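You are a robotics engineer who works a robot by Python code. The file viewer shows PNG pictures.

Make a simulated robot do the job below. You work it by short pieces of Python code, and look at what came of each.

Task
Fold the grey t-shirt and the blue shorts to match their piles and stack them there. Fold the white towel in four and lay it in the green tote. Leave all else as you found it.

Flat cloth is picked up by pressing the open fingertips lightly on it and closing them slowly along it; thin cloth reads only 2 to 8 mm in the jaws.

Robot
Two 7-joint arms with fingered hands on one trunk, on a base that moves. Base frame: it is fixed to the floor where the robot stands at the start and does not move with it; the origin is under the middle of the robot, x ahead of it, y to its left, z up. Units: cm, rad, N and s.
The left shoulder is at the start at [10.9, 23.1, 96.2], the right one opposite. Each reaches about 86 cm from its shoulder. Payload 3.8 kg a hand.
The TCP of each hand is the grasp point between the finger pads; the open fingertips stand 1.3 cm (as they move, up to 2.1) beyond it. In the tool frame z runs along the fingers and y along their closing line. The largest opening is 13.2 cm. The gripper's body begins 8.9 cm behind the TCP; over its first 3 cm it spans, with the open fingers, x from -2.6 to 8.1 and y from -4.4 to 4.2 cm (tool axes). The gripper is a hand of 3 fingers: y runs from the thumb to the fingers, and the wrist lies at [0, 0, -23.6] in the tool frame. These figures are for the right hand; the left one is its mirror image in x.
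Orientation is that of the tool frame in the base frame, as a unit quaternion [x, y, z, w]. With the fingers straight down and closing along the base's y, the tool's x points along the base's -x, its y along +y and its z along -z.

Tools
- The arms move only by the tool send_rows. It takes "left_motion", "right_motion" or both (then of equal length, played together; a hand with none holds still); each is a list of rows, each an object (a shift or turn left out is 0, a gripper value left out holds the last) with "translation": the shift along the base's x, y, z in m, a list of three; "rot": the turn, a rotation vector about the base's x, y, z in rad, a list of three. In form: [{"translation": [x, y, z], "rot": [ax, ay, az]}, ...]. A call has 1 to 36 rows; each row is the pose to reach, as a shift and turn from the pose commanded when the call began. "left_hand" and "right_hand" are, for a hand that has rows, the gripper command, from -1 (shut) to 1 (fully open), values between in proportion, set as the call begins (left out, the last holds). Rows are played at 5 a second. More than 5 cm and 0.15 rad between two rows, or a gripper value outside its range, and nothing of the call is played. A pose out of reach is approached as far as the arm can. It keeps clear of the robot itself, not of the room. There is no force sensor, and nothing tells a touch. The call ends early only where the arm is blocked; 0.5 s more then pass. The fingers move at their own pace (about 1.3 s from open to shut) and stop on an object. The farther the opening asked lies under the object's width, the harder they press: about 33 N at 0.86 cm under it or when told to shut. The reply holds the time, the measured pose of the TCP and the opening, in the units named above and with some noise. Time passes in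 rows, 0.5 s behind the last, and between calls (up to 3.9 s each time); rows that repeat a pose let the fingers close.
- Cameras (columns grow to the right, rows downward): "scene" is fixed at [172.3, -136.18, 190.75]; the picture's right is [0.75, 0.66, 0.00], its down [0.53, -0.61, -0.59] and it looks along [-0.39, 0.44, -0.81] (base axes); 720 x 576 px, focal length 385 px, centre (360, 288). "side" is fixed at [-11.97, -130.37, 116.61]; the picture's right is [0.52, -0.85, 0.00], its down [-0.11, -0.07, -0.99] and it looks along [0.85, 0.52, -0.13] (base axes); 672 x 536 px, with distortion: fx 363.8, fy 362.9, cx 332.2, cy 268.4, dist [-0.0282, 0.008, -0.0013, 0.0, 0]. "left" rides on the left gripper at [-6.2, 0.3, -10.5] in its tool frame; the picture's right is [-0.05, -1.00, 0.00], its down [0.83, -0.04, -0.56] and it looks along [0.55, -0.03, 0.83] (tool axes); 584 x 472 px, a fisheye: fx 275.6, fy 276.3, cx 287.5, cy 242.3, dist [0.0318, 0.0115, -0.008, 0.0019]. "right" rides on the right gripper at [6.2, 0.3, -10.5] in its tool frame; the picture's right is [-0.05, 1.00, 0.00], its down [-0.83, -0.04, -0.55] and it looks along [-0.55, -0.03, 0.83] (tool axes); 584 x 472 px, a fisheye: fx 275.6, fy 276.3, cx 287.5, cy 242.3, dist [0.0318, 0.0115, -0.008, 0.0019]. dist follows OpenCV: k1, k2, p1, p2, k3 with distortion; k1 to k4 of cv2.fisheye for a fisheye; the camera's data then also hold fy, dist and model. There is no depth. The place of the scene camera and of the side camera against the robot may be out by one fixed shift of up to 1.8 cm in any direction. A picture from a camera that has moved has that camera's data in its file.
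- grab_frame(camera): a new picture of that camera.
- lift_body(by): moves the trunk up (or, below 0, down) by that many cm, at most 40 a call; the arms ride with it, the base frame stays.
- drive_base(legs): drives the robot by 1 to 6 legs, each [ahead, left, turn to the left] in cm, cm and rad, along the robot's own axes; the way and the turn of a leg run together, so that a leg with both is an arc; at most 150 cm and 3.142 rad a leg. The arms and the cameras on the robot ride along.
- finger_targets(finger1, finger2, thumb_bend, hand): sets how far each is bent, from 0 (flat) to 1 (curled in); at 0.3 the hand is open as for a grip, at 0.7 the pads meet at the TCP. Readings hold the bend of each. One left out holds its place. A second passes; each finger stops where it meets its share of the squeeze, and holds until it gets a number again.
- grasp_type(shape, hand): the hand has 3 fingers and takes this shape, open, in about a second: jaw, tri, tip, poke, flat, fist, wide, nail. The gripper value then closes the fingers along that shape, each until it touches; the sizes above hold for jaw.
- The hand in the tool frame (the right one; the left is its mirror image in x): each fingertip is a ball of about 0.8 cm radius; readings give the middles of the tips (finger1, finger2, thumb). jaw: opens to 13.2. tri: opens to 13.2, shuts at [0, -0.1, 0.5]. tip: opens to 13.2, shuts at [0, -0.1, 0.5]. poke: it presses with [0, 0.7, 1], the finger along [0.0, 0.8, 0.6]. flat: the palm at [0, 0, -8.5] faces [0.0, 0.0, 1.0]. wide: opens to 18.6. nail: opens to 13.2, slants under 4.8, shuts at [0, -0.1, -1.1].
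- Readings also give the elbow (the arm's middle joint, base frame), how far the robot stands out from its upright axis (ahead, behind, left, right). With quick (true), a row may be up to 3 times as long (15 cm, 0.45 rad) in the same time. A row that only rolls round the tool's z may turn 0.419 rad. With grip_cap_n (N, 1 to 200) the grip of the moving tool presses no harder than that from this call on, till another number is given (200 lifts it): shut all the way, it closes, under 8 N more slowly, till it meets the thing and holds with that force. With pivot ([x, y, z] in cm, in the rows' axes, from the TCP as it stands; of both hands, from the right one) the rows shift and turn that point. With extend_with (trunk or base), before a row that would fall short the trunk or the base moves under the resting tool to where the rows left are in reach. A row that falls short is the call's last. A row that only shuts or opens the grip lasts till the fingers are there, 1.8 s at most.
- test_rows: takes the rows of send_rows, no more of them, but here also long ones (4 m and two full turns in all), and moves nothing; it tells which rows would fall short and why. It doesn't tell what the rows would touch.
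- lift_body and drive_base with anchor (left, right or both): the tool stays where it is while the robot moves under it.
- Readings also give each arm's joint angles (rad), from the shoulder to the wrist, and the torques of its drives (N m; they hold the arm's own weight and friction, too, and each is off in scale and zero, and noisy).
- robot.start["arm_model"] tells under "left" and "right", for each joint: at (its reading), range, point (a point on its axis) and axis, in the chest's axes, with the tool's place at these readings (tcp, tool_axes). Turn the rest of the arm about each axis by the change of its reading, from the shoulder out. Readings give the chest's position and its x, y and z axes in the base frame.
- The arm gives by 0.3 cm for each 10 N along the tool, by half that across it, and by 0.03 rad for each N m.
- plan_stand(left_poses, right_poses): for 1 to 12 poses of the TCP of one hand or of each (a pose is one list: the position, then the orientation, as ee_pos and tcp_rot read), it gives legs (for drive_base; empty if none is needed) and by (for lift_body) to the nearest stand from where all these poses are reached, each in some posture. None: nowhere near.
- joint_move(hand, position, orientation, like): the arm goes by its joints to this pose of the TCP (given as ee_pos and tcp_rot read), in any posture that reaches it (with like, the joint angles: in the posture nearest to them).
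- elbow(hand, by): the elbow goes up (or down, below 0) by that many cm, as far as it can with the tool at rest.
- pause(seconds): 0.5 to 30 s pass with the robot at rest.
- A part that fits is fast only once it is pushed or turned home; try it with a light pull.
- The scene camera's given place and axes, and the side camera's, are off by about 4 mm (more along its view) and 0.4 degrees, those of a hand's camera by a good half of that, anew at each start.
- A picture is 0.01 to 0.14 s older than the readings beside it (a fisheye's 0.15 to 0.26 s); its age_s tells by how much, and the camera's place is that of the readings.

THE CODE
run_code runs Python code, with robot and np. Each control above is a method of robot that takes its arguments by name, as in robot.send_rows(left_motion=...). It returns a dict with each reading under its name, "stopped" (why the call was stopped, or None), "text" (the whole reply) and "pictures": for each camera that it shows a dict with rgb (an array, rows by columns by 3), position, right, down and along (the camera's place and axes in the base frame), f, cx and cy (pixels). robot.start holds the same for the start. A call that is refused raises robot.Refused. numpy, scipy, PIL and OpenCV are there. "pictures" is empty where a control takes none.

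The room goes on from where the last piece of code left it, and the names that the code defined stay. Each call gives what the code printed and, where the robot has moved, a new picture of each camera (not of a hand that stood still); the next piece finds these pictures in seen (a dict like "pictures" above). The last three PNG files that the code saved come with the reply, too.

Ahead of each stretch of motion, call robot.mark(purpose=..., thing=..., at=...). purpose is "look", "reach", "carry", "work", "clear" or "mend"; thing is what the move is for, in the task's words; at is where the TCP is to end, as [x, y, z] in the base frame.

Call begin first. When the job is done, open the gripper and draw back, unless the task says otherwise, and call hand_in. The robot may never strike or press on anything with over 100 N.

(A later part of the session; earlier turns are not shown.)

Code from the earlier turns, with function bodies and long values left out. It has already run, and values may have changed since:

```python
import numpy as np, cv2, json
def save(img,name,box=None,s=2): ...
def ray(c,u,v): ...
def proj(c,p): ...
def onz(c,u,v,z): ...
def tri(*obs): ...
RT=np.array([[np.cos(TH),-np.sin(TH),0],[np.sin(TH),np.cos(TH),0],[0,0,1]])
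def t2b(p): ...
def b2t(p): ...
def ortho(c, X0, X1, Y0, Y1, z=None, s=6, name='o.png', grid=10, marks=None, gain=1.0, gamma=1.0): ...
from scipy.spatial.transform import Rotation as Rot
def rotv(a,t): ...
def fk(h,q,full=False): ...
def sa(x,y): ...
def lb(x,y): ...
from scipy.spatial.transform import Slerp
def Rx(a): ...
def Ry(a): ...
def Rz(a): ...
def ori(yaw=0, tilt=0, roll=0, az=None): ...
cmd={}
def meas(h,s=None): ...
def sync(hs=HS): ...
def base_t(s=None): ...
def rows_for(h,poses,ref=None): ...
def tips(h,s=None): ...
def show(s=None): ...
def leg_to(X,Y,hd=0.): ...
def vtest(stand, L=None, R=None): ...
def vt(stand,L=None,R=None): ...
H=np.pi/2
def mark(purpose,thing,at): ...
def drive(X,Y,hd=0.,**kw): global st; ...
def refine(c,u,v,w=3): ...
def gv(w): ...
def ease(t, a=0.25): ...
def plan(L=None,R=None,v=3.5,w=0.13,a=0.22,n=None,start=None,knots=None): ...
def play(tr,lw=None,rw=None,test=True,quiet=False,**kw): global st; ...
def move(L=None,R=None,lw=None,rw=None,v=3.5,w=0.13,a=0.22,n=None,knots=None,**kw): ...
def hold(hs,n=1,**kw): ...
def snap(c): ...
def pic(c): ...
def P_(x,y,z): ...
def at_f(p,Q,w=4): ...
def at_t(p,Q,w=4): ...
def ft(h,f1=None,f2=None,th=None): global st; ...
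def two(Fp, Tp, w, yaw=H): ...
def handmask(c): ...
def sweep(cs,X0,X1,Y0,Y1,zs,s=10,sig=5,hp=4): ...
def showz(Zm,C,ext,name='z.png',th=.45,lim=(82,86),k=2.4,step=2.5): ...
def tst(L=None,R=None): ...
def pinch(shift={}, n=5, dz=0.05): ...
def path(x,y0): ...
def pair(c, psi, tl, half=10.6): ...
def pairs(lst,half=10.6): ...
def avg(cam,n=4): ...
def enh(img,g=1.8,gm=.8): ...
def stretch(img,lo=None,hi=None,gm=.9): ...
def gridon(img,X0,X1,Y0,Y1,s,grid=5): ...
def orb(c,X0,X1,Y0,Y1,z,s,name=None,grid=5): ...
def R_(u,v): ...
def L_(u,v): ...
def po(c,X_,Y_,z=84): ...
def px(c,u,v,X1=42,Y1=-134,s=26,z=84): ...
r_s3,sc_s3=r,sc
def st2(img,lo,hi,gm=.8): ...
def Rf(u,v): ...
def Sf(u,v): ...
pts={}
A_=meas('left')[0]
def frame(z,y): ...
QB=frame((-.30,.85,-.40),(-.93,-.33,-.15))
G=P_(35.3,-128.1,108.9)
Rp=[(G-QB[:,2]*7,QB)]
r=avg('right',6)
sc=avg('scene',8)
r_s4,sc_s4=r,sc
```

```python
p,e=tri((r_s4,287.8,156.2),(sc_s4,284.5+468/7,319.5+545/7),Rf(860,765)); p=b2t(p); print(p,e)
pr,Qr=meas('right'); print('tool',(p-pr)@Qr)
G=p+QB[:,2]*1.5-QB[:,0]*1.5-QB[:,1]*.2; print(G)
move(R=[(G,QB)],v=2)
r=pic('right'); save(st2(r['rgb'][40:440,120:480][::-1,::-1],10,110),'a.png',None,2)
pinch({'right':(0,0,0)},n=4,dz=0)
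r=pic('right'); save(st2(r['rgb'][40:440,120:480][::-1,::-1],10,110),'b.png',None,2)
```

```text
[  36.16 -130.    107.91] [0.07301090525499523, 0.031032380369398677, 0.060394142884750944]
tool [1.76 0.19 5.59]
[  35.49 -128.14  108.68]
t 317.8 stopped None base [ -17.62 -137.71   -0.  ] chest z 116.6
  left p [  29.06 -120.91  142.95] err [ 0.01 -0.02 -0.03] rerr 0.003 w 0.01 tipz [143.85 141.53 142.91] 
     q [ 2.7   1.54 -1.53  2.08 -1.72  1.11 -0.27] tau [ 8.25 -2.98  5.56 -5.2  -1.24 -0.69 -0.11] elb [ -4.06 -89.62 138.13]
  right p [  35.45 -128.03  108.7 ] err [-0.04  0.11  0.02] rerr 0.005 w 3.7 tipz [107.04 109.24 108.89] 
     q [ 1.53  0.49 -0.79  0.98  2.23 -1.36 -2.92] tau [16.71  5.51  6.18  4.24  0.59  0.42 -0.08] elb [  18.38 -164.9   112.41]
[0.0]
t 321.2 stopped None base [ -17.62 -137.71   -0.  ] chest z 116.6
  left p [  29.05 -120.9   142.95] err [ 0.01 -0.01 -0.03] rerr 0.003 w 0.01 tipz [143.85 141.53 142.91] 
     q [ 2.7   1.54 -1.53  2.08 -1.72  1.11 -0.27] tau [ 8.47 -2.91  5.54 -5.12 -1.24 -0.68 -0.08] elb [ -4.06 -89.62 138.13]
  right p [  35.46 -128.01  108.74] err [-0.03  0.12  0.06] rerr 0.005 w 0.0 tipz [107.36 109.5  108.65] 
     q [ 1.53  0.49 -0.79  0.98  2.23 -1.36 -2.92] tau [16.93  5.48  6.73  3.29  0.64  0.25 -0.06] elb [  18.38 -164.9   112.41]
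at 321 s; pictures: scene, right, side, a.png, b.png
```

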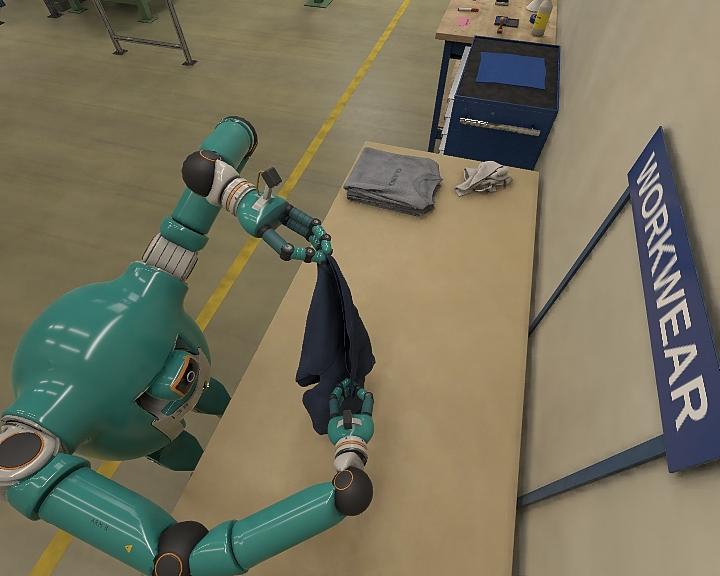

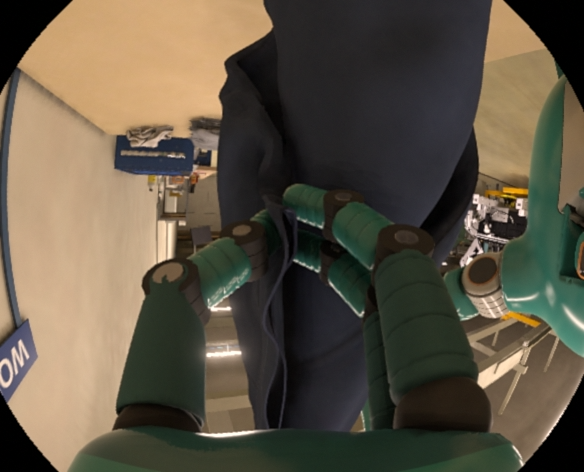

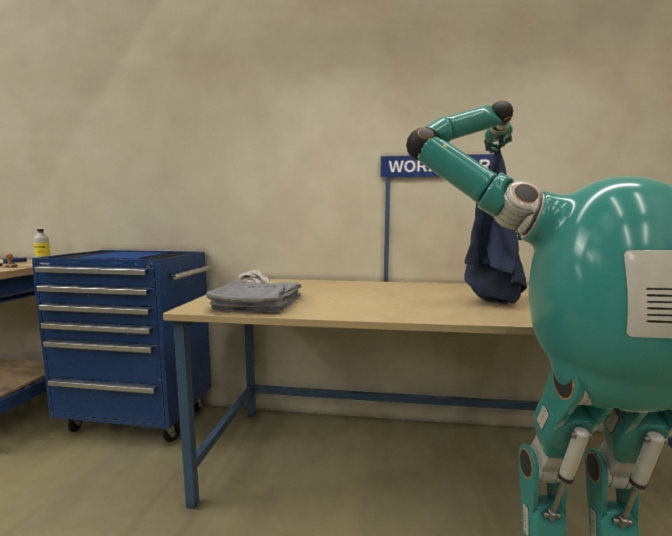

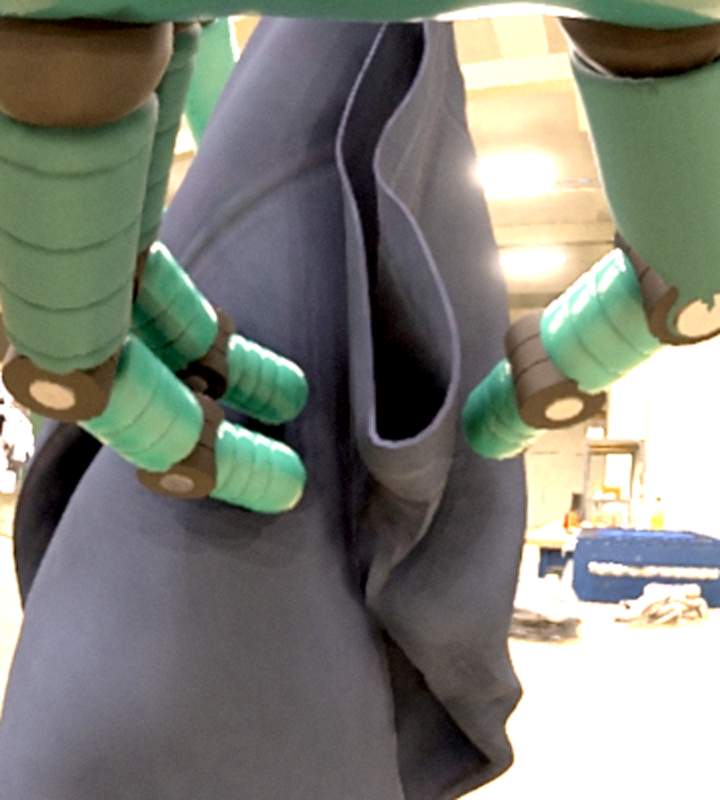

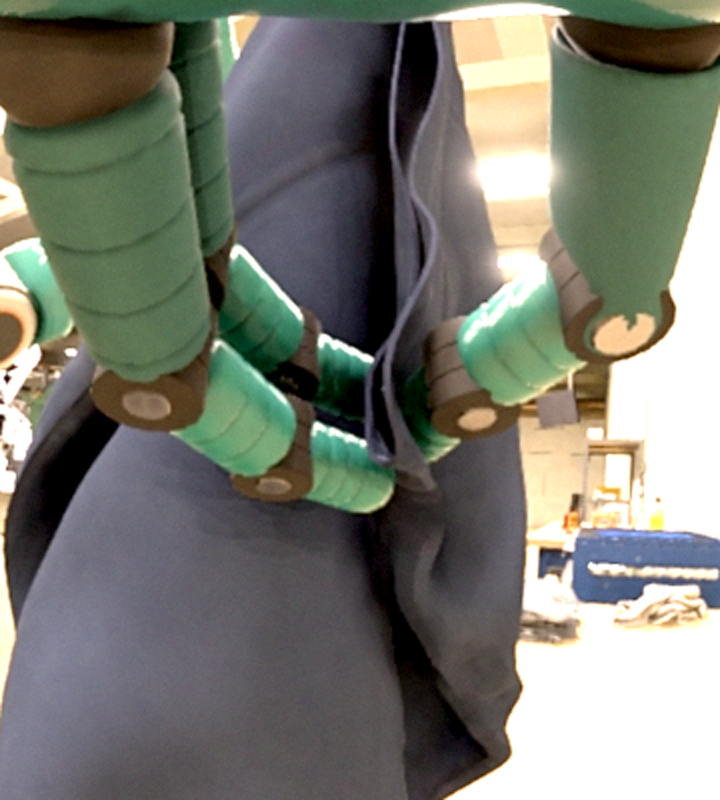

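```python
L0,R0_=cmd['left'],cmd['right']
d0=R0_[0]-L0[0]; print(np.linalg.norm(d0))
QL1=ori(0,.95,az=-.15); QR1=ori(H,.8,az=.3)
Lp=[];Rp=[]
for s in (.25,.5,.75,1):
    pl=L0[0]*(1-s)+P_(29,-117,133)*s
    a0=d0/np.linalg.norm(d0); a1=P_(0,-1,0); ang=np.arccos(a0@a1); d=(np.sin((1-s)*ang)*a0+np.sin(s*ang)*a1)/np.sin(ang)
    Lp.append((pl,Slerp([0,1],Rot.from_matrix([L0[1],QL1]))(s).as_matrix()))
    Rp.append((pl+d*35.2,Slerp([0,1],Rot.from_matrix([R0_[1],QR1]))(s).as_matrix()))
print(tst(Lp,Rp))
mark('work','blue shorts',Rp[-1][0])
move(Lp,Rp)
sc=pic('scene'); save(st2(sc['rgb'],10,110),'b.png',(220,260,420,576),3.5)
```

```text
35.643015536066834
every row is in reach
t 326.4 stopped None base [ -17.62 -137.71   -0.  ] chest z 116.59
  left p [  28.88 -116.95  133.11] err [-0.12  0.05  0.11] rerr 0.005 w 0.01 tipz [133.69 131.71 132.86] 
     q [ 2.57  1.56 -1.51  2.09 -1.54  1.31 -0.41] tau [ 8.67 -2.83  5.05 -4.61 -0.9  -0.26 -0.1 ] elb [ -3.24 -89.18 136.87]
  right p [  29.1  -152.22  133.  ] err [ 0.1  -0.02  0.  ] rerr 0.004 w 0.0 tipz [131.88 132.51 133.17] 
     q [ 2.09  1.26 -0.84  1.91  1.61 -1.63 -1.94] tau [ 9.89  1.78  6.7  -1.67 -0.97  0.45 -0.12] elb [   6.7  -181.54  133.4 ]
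at 327 s; pictures: scene, right, left, side, b.png
```

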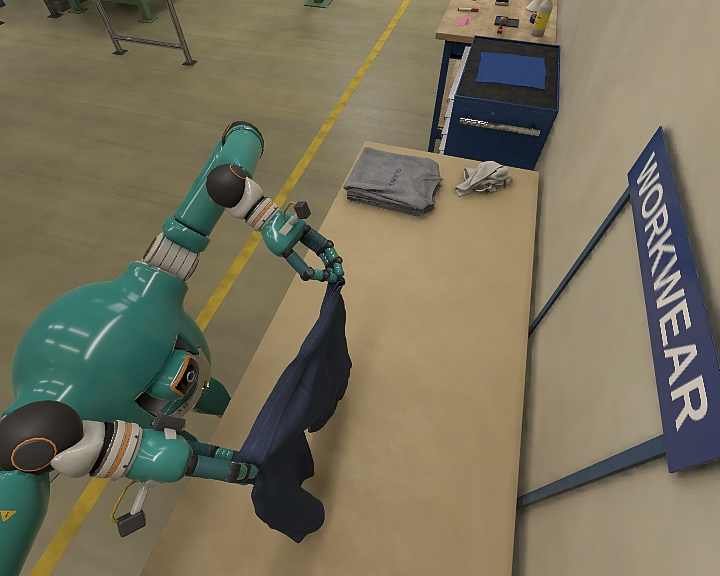

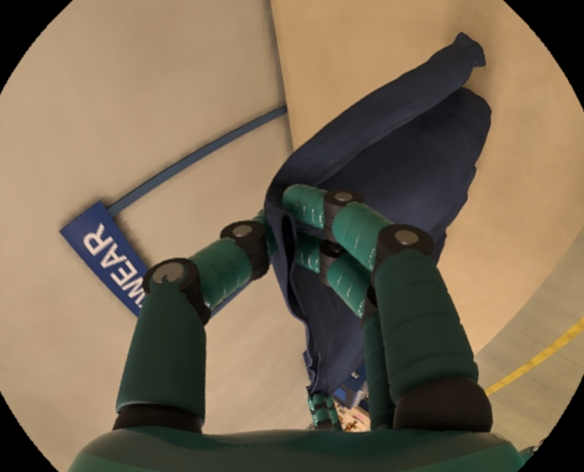

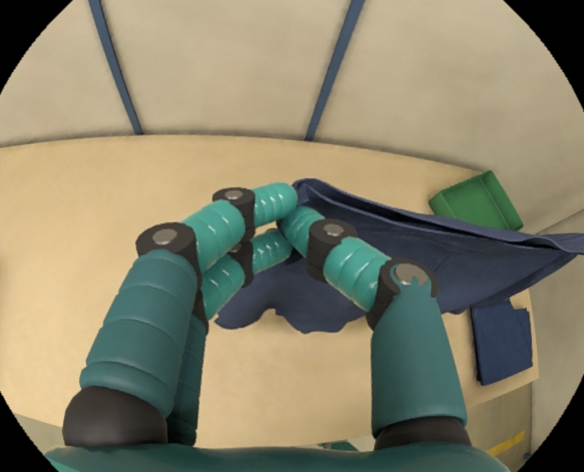

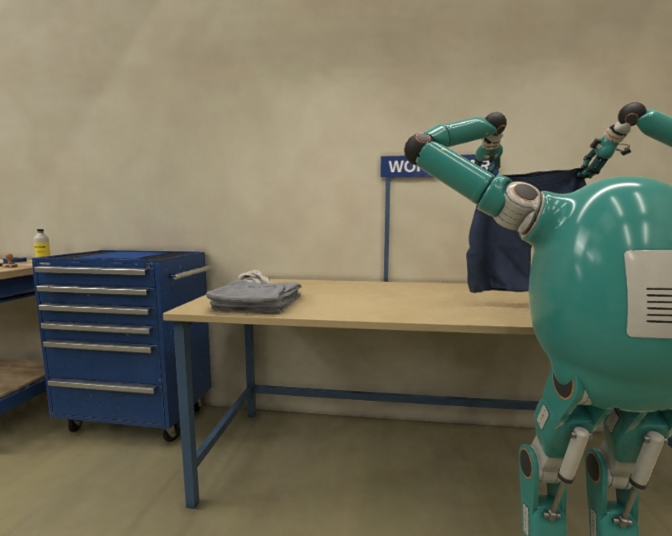

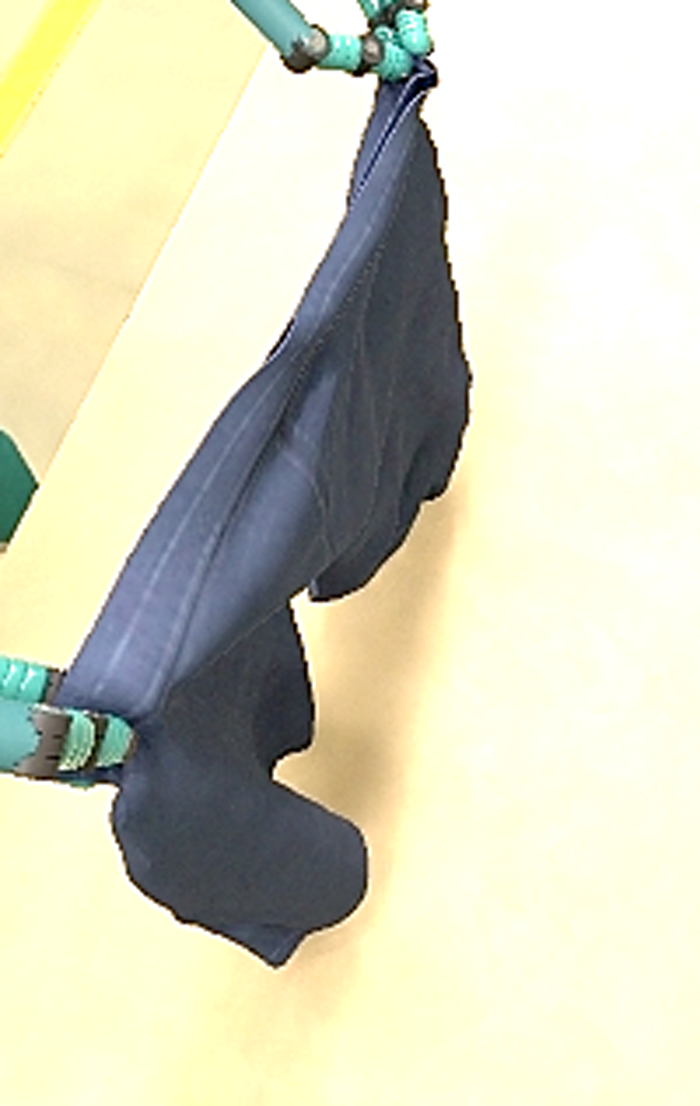

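```python
def hang(Xc,z,tl,tr,Yc=-134.6,half=17.65,inl=0.,inr=0.):
    return (P_(Xc,Yc+half,z),Rx(-inl)@ori(0,tl,az=0)),(P_(Xc,Yc-half,z),Rx(inr)@ori(H,tr,az=0))
def hs(lst): 
    w=[hang(*a) for a in lst]; return dict(L=[x[0] for x in w],R=[x[1] for x in w])
print(Rx(-.3)@ori(0,0)[:,2], Rx(.3)@ori(H,0)[:,2])
pp=hs([(-3.5,126,.7,.55),(-4,110,.3,.2),(4,97,.15,.1),(18,90,.1,.05)])
print(vt((-44,-135,0),**pp))
print(vt((-15.5,-135,0),**hs([(46.5,90,.1,.05),(47.5,84.5,.05,.05)])))
```

```text
[ 0.   -0.3  -0.96] [ 0.    0.3  -0.96]
every row is in reach
every row is in reach
at 331 s; pictures: scene, side
```

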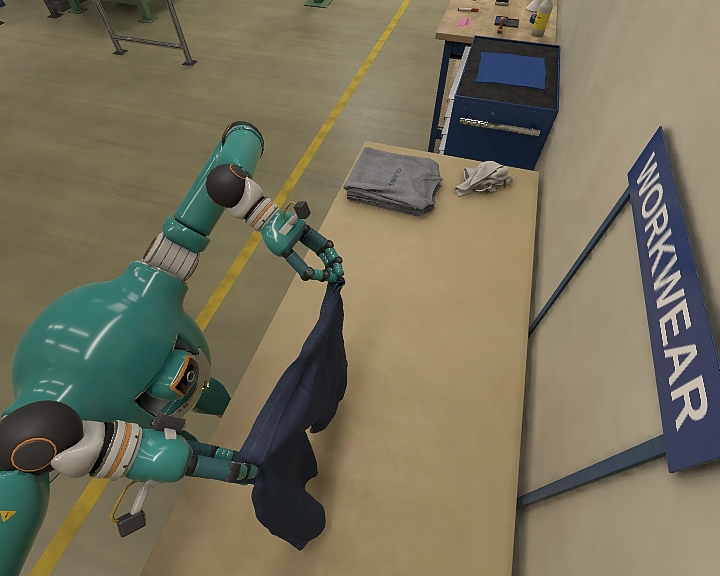

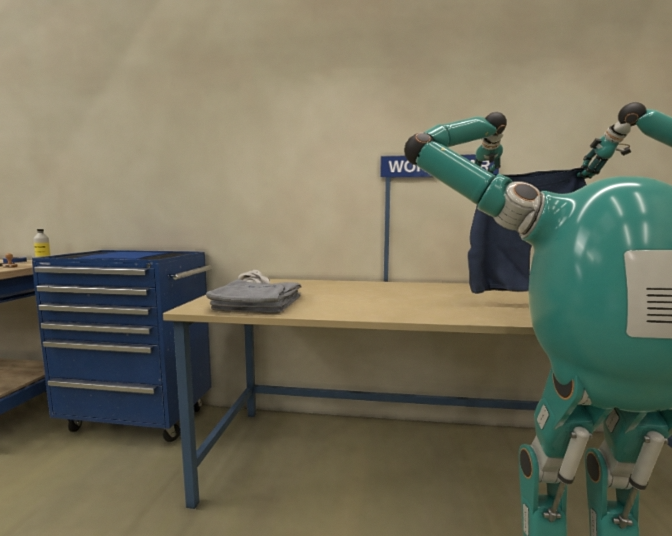

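```python
mark('work','blue shorts',(47.5,-117,84.5))
drive(-46,-135.5,0)
pp=hs([(-7,131,.85,.7),(-7.5,120,.55,.45),(-5,107,.28,.2),(4,96,.15,.1),(16,90,.1,.05)])
move(**pp)
sc=pic('scene'); save(st2(sc['rgb'],10,110),'b.png',(120,300,340,576),3.5)
```

```text
t 334.0 stopped None base [ -46.4  -135.27    0.  ] chest z 116.67
  left p [   0.47 -114.6   132.91] err [0. 0. 0.] rerr 0.000 w 0.01 tipz [133.49 131.51 132.66] 
     q [ 2.57  1.56 -1.51  2.09 -1.54  1.31 -0.41] tau [ 8.36 -2.09  5.32 -4.51 -0.84 -0.26 -0.11] elb [-32.08 -87.01 137.02]
  right p [   0.73 -149.82  132.87] err [0. 0. 0.] rerr 0.000 w 0.0 tipz [131.74 132.39 133.04] 
     q [ 2.08  1.26 -0.84  1.91  1.61 -1.63 -1.94] tau [10.79  2.16  6.5  -1.48 -0.95  0.41 -0.07] elb [ -21.31 -179.34  133.08]
t 339.1 stopped None base [ -46.42 -135.27    0.  ] chest z 116.72
  left p [  15.73 -116.82   90.39] err [-0.27  0.13  0.39] rerr 0.005 w 0.01 tipz [89.9  89.69 89.91] 
     q [ 1.79  0.78 -1.68  1.11 -1.34  1.22 -0.91] tau [18.42  6.43  5.4  -2.17 -0.49 -0.05 -0.07] elb [ -11.19 -101.81  121.02]
  right p [  15.88 -152.32   89.98] err [-0.12 -0.07 -0.02] rerr 0.004 w 0.0 tipz [89.3  89.35 89.55] 
     q [ 1.64  0.71 -1.35  1.02  1.58 -1.42 -2.49] tau [17.97  7.49  6.48  0.61 -0.72  0.13  0.04] elb [ -10.61 -167.74  116.82]
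at 339 s; pictures: scene, right, left, side, b.png
```

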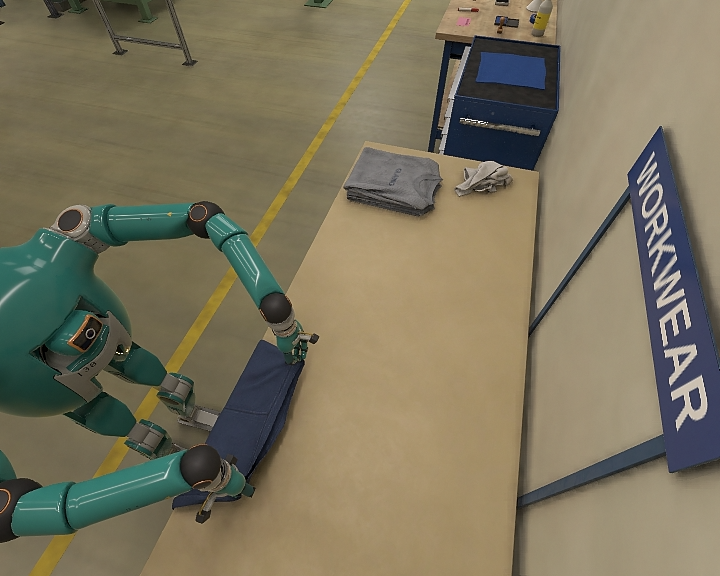

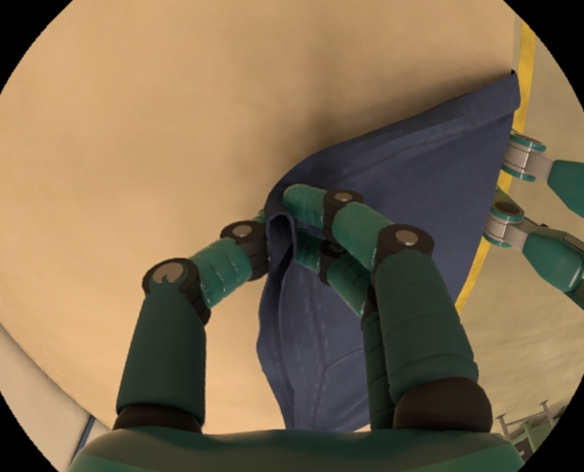

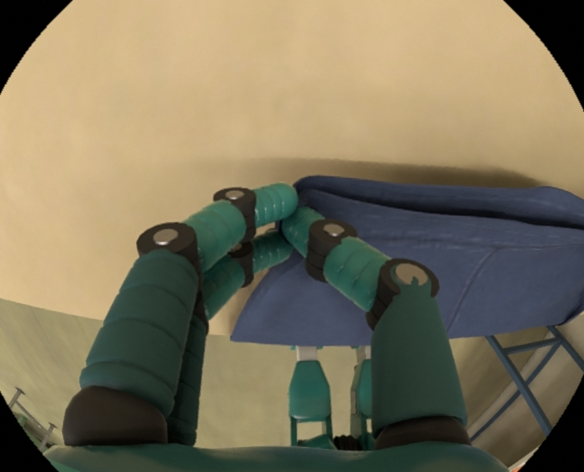

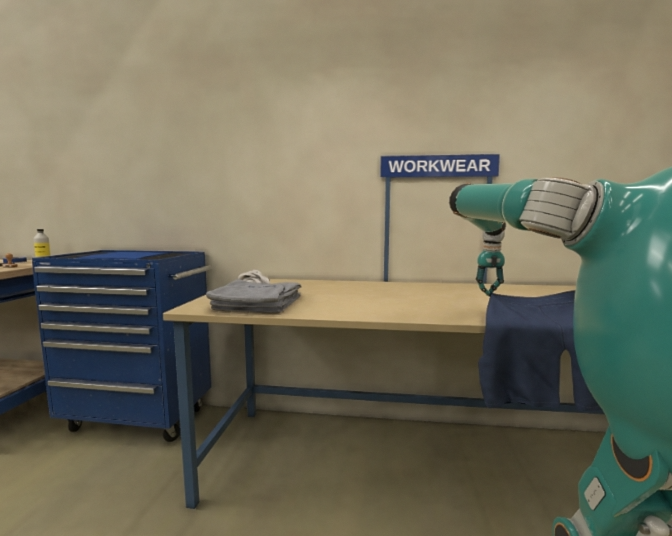

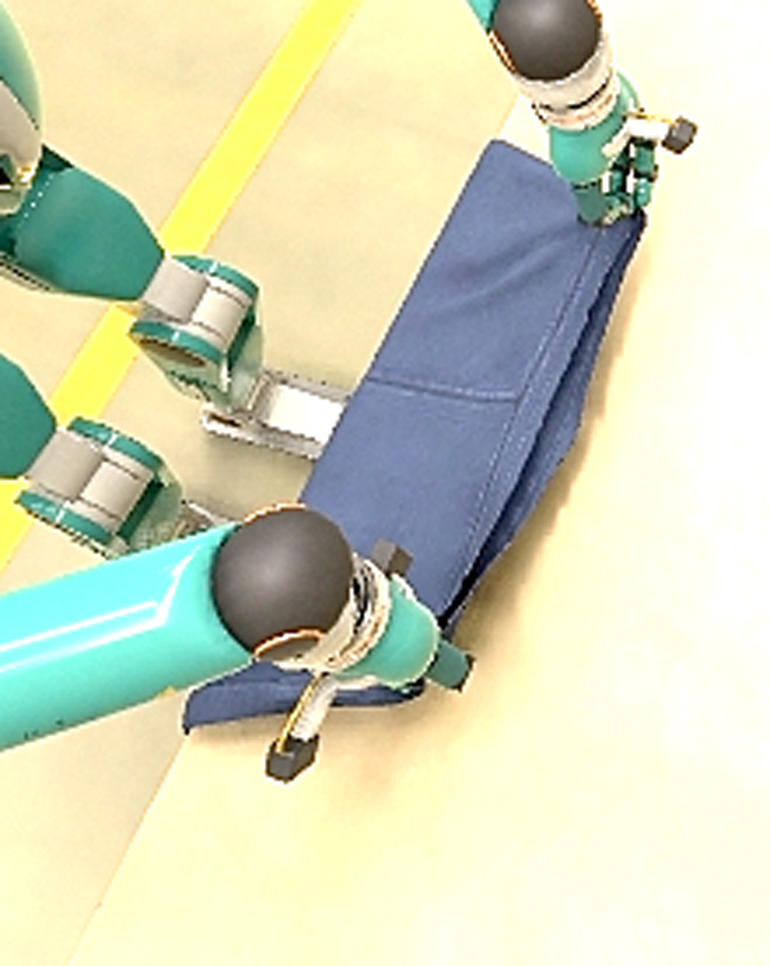

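```python
drive(-16,-135.3,0)
sc=avg('scene',4); orb(sc,-8,58,-170,-100,82.7,14,'a.png')
orb(pic('left'),-8,58,-170,-100,82.7,14,'b.png')
```

```text
t 346.2 stopped None base [ -15.39 -135.38    0.  ] chest z 116.55
  left p [  46.56 -116.9    90.46] err [0. 0. 0.] rerr 0.000 w 0.01 tipz [89.98 89.75 89.98] 
     q [ 1.79  0.79 -1.68  1.12 -1.35  1.21 -0.9 ] tau [18.24  6.21  5.29 -2.21 -0.3   0.04 -0.14] elb [  19.63 -101.59  121.34]
  right p [  46.63 -152.4    90.1 ] err [0. 0. 0.] rerr 0.000 w 0.0 tipz [89.42 89.47 89.67] 
     q [ 1.64  0.71 -1.35  1.02  1.58 -1.42 -2.48] tau [16.51  7.06  6.48  0.74 -0.44 -0.02 -0.08] elb [  20.36 -167.9   116.83]
at 346 s; pictures: scene, right, left, side, a.png, b.png
```

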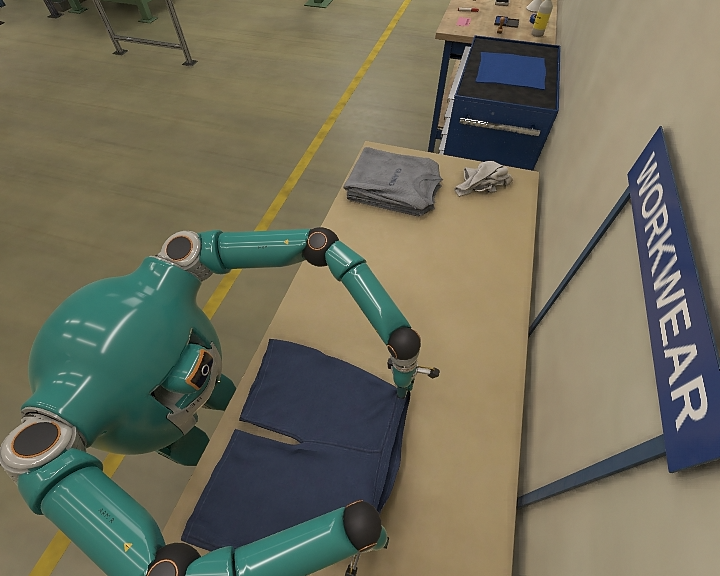

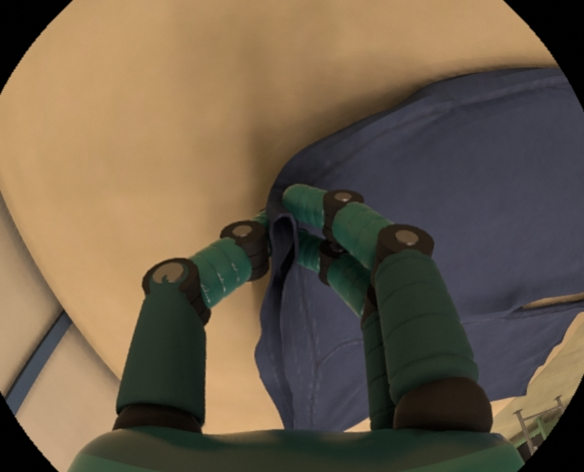

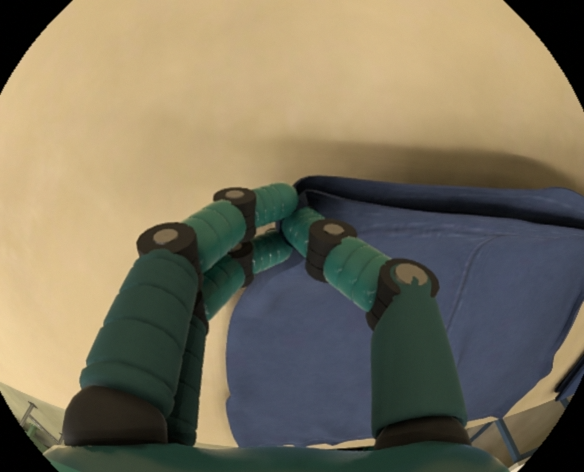

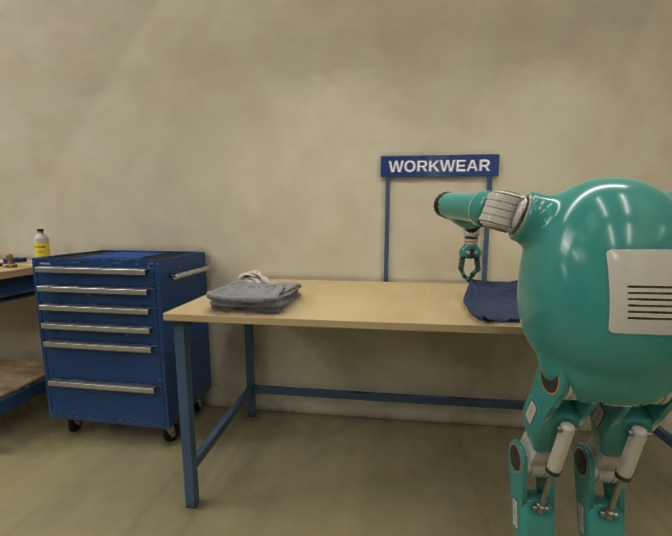

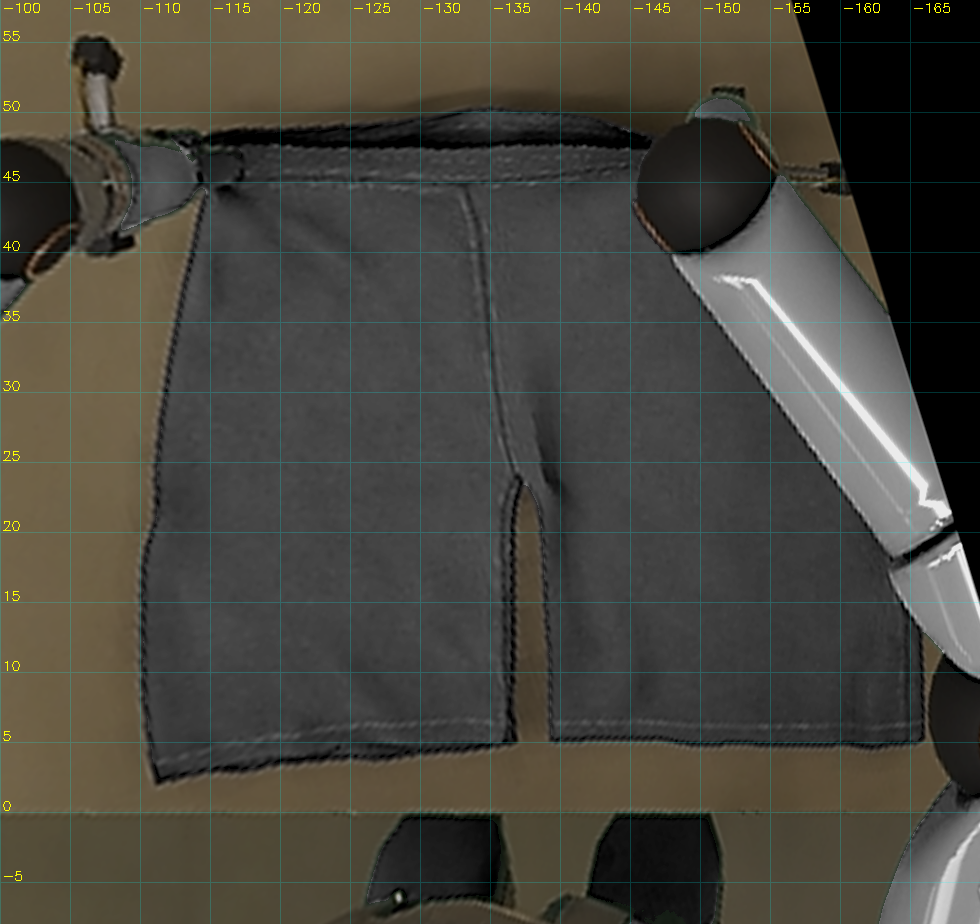

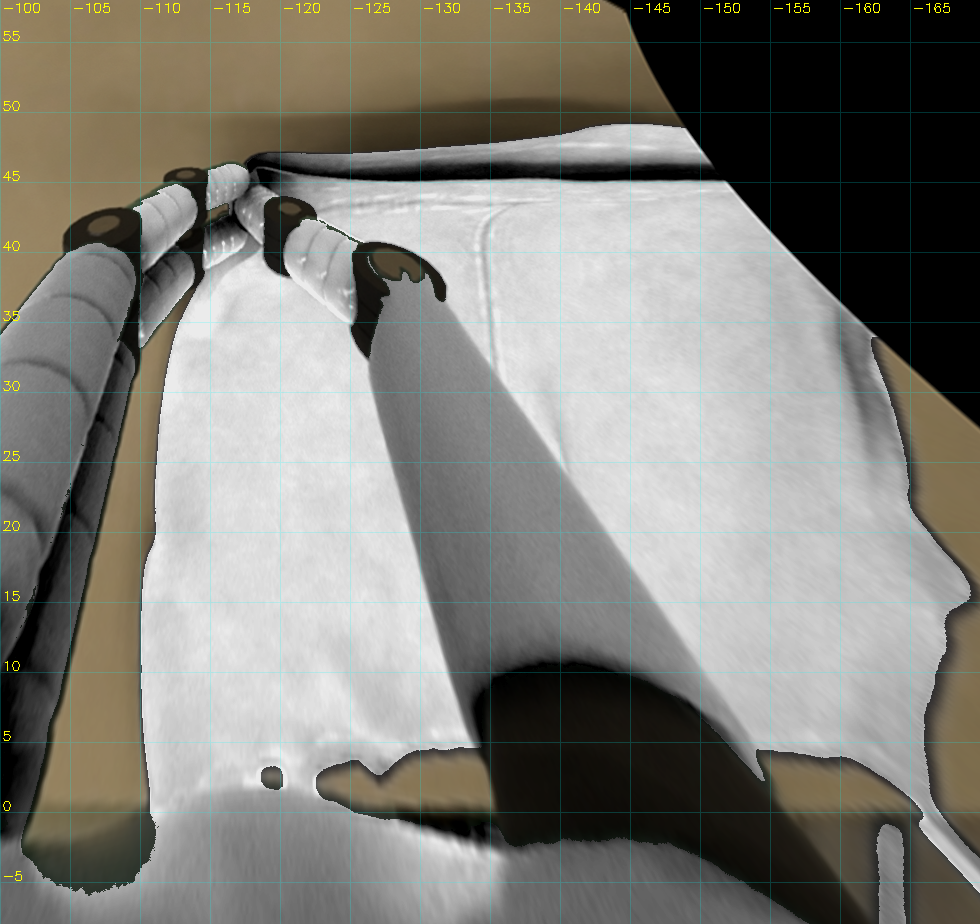

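```python
QL=Rx(-.35)@ori(0,.2,az=0); QR=ori(H,.06,az=0)
Lp=[(P_(48.2,-118.8,85.3),QL)]; Rp=[(P_(47.4,-154.3,84.4),QR)]
print(tst(Lp,Rp))
mark('work','blue shorts',Rp[0][0])
move(Lp,Rp,v=2)
mark('clear','blue shorts',(51,-154.3,90))
move(R=[(P_(48.9,-154.3,84.6),ori(H,.12,az=0))],rw=3,n=3,quiet=True)
move(R=[(P_(52,-154.3,84.9),ori(H,.25,az=0)),(P_(51,-154,92),ori(H,.3,az=0))],v=2.5)
r=pic('right'); orb(r,20,58,-175,-125,82.7,18,'b.png')
save(st2(r['rgb'],10,130),'a.png',None,2)
```

```text
every row is in reach
t 347.5 stopped None base [ -15.37 -135.38    0.  ] chest z 116.56
  left p [  48.15 -118.82   85.42] err [-0.05 -0.02  0.12] rerr 0.006 w 0.01 tipz [84.98 84.53 85.18] 
     q [ 1.57  0.85 -1.53  1.11 -1.24  0.92 -1.06] tau [17.35  5.62  5.93 -1.33  0.08 -0.29 -0.12] elb [ 18.23 -97.59 115.63]
  right p [  47.51 -154.37   84.4 ] err [ 0.11 -0.07  0.  ] rerr 0.005 w 0.0 tipz [83.71 83.79 83.98] 
     q [ 1.55  0.68 -1.35  0.93  1.53 -1.33 -2.56] tau [14.64  5.67  5.17  1.25 -0.32 -0.12 -0.02] elb [  19.97 -168.    113.38]
t 350.3 stopped None base [ -15.37 -135.38    0.  ] chest z 116.73
  left p [  48.35 -118.89   85.31] err [ 0.15 -0.09  0.01] rerr 0.008 w 0.01 tipz [84.87 84.42 85.07] 
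     q [ 1.57  0.85 -1.53  1.11 -1.24  0.92 -1.06] tau [18.69  6.47  6.13 -0.56  0.1  -0.27 -0.06] elb [ 17.98 -97.89 115.75]
  right p [  51.05 -153.79   92.17] err [0.05 0.21 0.17] rerr 0.003 w 3.0 tipz [91.1  90.98 92.42] 
     q [ 1.64  0.79 -1.35  1.14  1.42 -1.24 -2.41] tau [16.61  6.19  7.4   1.48 -0.24  0.1  -0.01] elb [  19.37 -170.78  117.59]
at 350 s; pictures: scene, right, left, side, b.png, a.png
```

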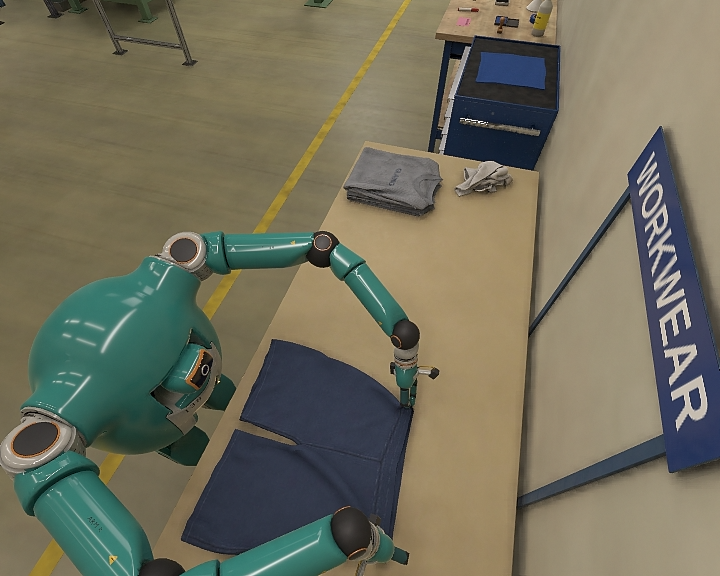

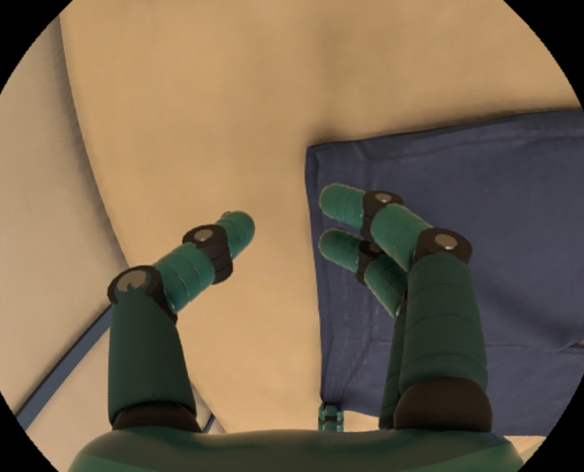

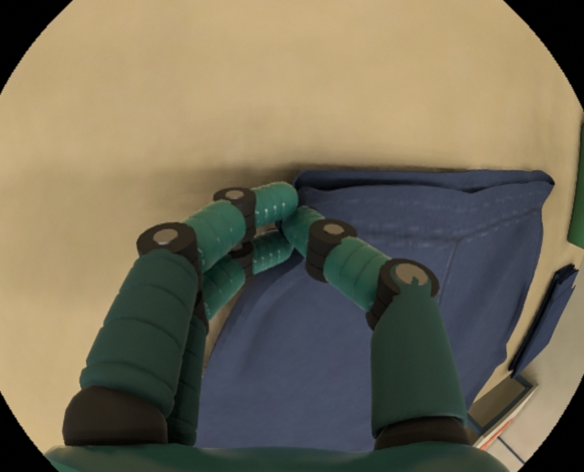

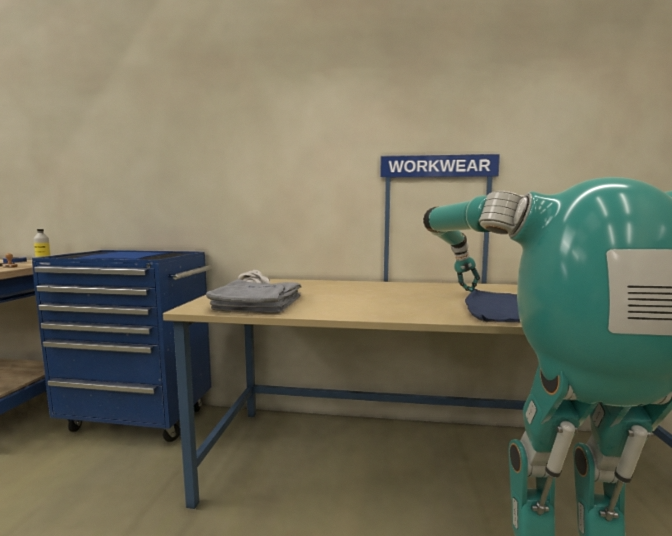

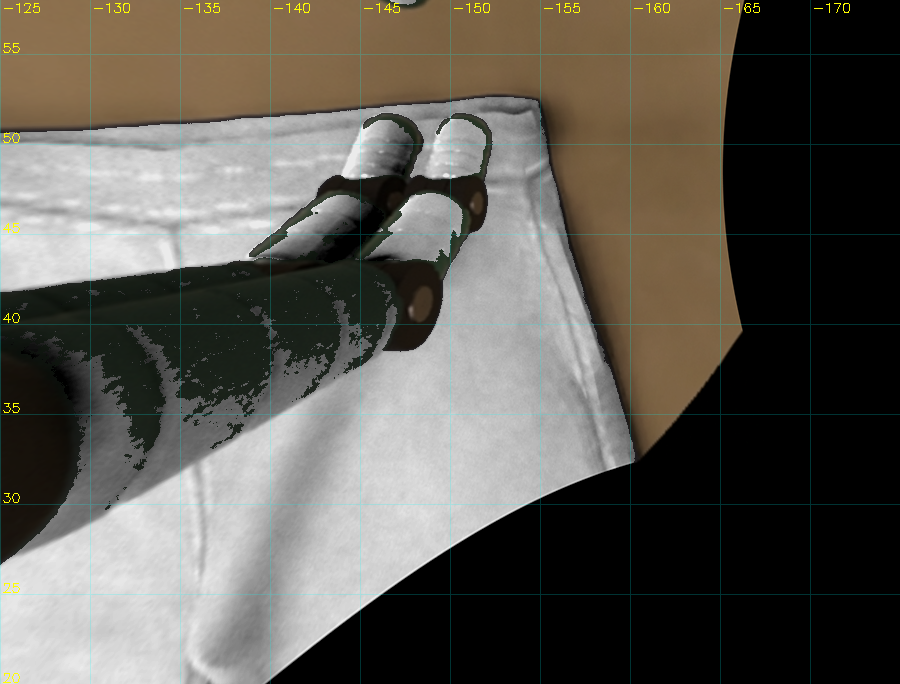

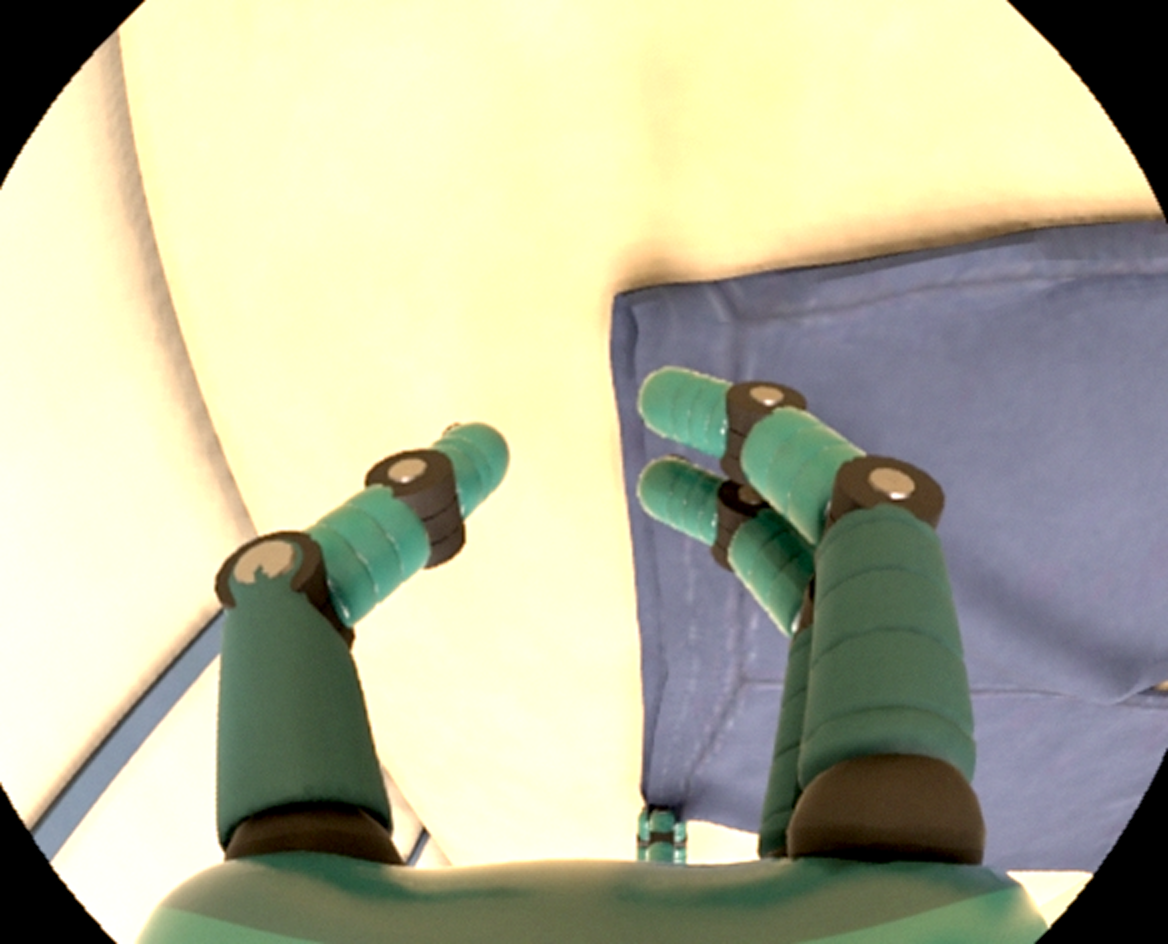

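```python
def ok1(stand,h,poses):
    t=vtest(stand,**{('L' if h=='left' else 'R'):poses})
    return 'every row is in reach' in t, t
import time
t0=time.time()
def QLf(lean,ft_): return Rx(lean)@ori(0,ft_,az=0)   # lean>0: fingers point to +Y
def QRf(yaw,lean,ft_): return Rx(lean)@ori(yaw,ft_,az=0)
for hd in (0,-.2,-.4):
  for Xb in (-18,-22,-26):
    row=[]
    for Yb in (-100,-108,-116,-124,-132):
        a=ok1((Xb,Yb,hd),'left',[(P_(48.3,-118.8,85.3),QLf(-.4,.5))])[0]
        b=ok1((Xb,Yb,hd),'right',[(P_(15,-125,100),QRf(0,0,0)),(P_(5,-112,83.6),QRf(0,0,-.1))])[0]
        row.append('%d%d'%(a,b))
    print(hd,Xb,row)
print(time.time()-t0, robot.grab_frame(camera='scene').get('clock'))
```

```text
0 -18 ['01', '11', '11', '11', '11']
0 -22 ['01', '11', '11', '11', '11']
0 -26 ['01', '01', '01', '11', '11']
-0.2 -18 ['11', '11', '11', '11', '11']
-0.2 -22 ['11', '11', '11', '11', '11']
-0.2 -26 ['01', '11', '11', '11', '11']
-0.4 -18 ['11', '11', '11', '11', '10']
-0.4 -22 ['11', '11', '11', '11', '10']
-0.4 -26 ['11', '11', '11', '11', '10']
18.439202070236206 None
at 350 s; pictures: scene, side
```

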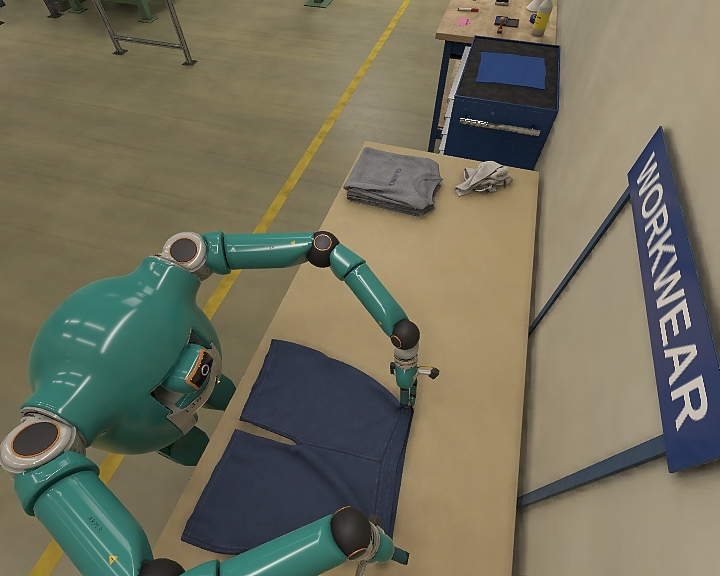

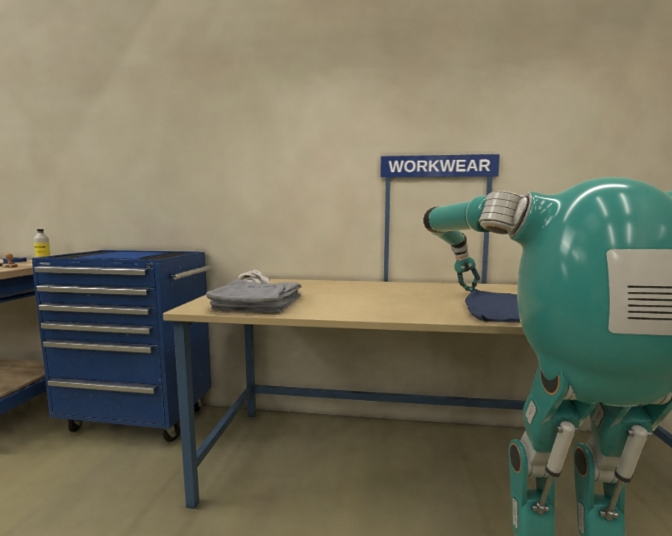

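```python
print(vt((-15,-135,0),R=[(P_(15,-140,100),QRf(0,0,0)),(P_(-3,-130,84),QRf(0,0,0))]))
print(vt((-15,-135,0),R=[(P_(15,-140,100),QRf(0,0,0)),(P_(3,-135,100),QRf(0,0,0))]))
def foldpath(ftL=(.3,.45,.6),ftR=-.15,yawR=0):
    Ls=[];Rs=[]
    for s in np.linspace(0,1,7):
        a=s*np.pi; u=(1-np.cos(a))/2
        Ls.append((P_(48.3+2*u,-118.8-34*u,85.3+13*np.sin(a)),QLf(-.35+.75*u,np.interp(u,[0,.5,1],ftL))))
        Rs.append((P_(5+4*u,-112-51*u,83.7+2*u+20*np.sin(a)),QRf(yawR,.5*u,ftR)))
    return Ls,Rs
Ls,Rs=foldpath()
for hd in (0,-.15,-.3):
  for Xb in (-18,-21):
    for Yb in (-132,-140,-148):
        a=ok1((Xb,Yb,hd),'left',Ls); b=ok1((Xb,Yb,hd),'right',[(P_(15,-135,100),QRf(0,0,0))]+Rs)
        print(hd,Xb,Yb,'ok' if a[0] else a[1].split('\n')[0][:130],'|','ok' if b[0] else b[1].split('\n')[0][:150])
```

```text
right hand would fall short: row 2 (row 2: the arm would meet the robot's body; short by 22.0 cm and 0.0 rad; no clear posture reaches the last pose from here; it does with the base -7.1 cm ahead and -7.1 to the left; with extend_with the robot looks for a place from which the rows are in reach)
right hand would fall short: row 2 (row 2: the arm would meet the robot's body; short by 9.2 cm and 0.0 rad; the last pose is in reach with the trunk moved by -15.0 cm; with extend_with the robot looks for a place from which the rows are in reach)
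0 -18 -132 left hand would fall short: row 5, 6, 7 (row 5: the arm is stretched; short by 4.4 cm and 0.105 rad; no clear posture reaches the  | ok
0 -18 -140 left hand would fall short: row 6, 7 (row 6: the arm is stretched; short by 5.2 cm and 0.087 rad; the last pose is in reach with t | ok
0 -18 -148 left hand would fall short: row 7 (row 7: the arm is stretched; short by 3.9 cm and 0.035 rad; the last pose is in reach with the  | right hand would fall short: row 2, 3, 4 (row 2: the arm would meet the other arm; short by 12.2 cm and 0.07 rad; another posture of the arm reaches t
0 -21 -132 left hand would fall short: row 5, 6, 7 (row 5: the arm is stretched; short by 8.8 cm and 0.209 rad; no clear posture reaches the  | ok
0 -21 -140 left hand would fall short: row 5, 6, 7 (row 5: the arm is stretched; short by 2.1 cm and 0.052 rad; no clear posture reaches the  | ok
0 -21 -148 left hand would fall short: row 6, 7 (row 6: the arm is stretched; short by 2.4 cm and 0.052 rad; the last pose is in reach with t | right hand would fall short: row 2, 3, 4 (row 2: the arm would meet the other arm; short by 10.5 cm and 0.052 rad; another posture of the arm reaches 
-0.15 -18 -132 left hand would fall short: row 6, 7 (row 6: the arm is stretched; short by 7.7 cm and 0.14 rad; no clear posture reaches the last | ok
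-0.15 -18 -140 left hand would fall short: row 6, 7 (row 6: the arm is stretched; short by 0.4 cm and 0.0 rad; the last pose is in reach with the | right hand would fall short: row 2, 3, 4 (row 2: the arm would meet the other arm; short by 7.2 cm and 0.052 rad; another posture of the arm reaches t
-0.15 -18 -148 ok | right hand would fall short: row 2, 3, 4 (row 2: the arm would meet the other arm; short by 19.3 cm and 0.105 rad; another posture of the arm reaches 
-0.15 -21 -132 left hand would fall short: row 5, 6, 7 (row 5: the arm is stretched; short by 3.2 cm and 0.07 rad; no clear posture reaches the l | ok
-0.15 -21 -140 left hand would fall short: row 6, 7 (row 6: the arm is stretched; short by 3.9 cm and 0.07 rad; the last pose is in reach with th | right hand would fall short: row 2, 3, 4 (row 2: the arm would meet the other arm; short by 5.2 cm and 0.017 rad; another posture of the arm reaches t
-0.15 -21 -148 left hand would fall short: row 7 (row 7: the arm is stretched; short by 1.7 cm and 0.017 rad; the last pose is in reach with the  | right hand would fall short: row 2, 3, 4 (row 2: the arm would meet the other arm; short by 18.4 cm and 0.105 rad; another posture of the arm reaches 
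-0.3 -18 -132 left hand would fall short: row 6, 7 (row 6: the arm is stretched; short by 3.0 cm and 0.052 rad; the last pose is in reach with t | right hand would fall short: row 3, 4 (row 3: the arm would meet the other arm; short by 7.6 cm and 0.017 rad; another posture of the arm reaches the 
-0.3 -18 -140 ok | right hand would fall short: row 2, 3, 4 (row 2: the arm would meet the other arm; short by 15.7 cm and 0.087 rad; another posture of the arm reaches 
-0.3 -18 -148 ok | right hand would fall short: row 2, 3, 4, 5 (row 2: the arm would meet the other arm; short by 25.7 cm and 0.14 rad; another posture of the arm reache
-0.3 -21 -132 left hand would fall short: row 6, 7 (row 6: the arm is stretched; short by 6.0 cm and 0.105 rad; no clear posture reaches the las | right hand would fall short: row 3, 4 (row 3: the arm would meet the other arm; short by 7.6 cm and 0.017 rad; another posture of the arm reaches the 
-0.3 -21 -140 left hand would fall short: row 7 (row 7: the arm is stretched; short by 4.6 cm and 0.052 rad; the last pose is in reach with the  | right hand would fall short: row 2, 3, 4 (row 2: the arm would meet the other arm; short by 15.4 cm and 0.087 rad; another posture of the arm reaches 
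-0.3 -21 -148 ok | right hand would fall short: row 2, 3, 4, 5 (row 2: the arm would meet the other arm; short by 25.4 cm and 0.14 rad; another posture of the arm reache
at 350 s; pictures: scene, side
```

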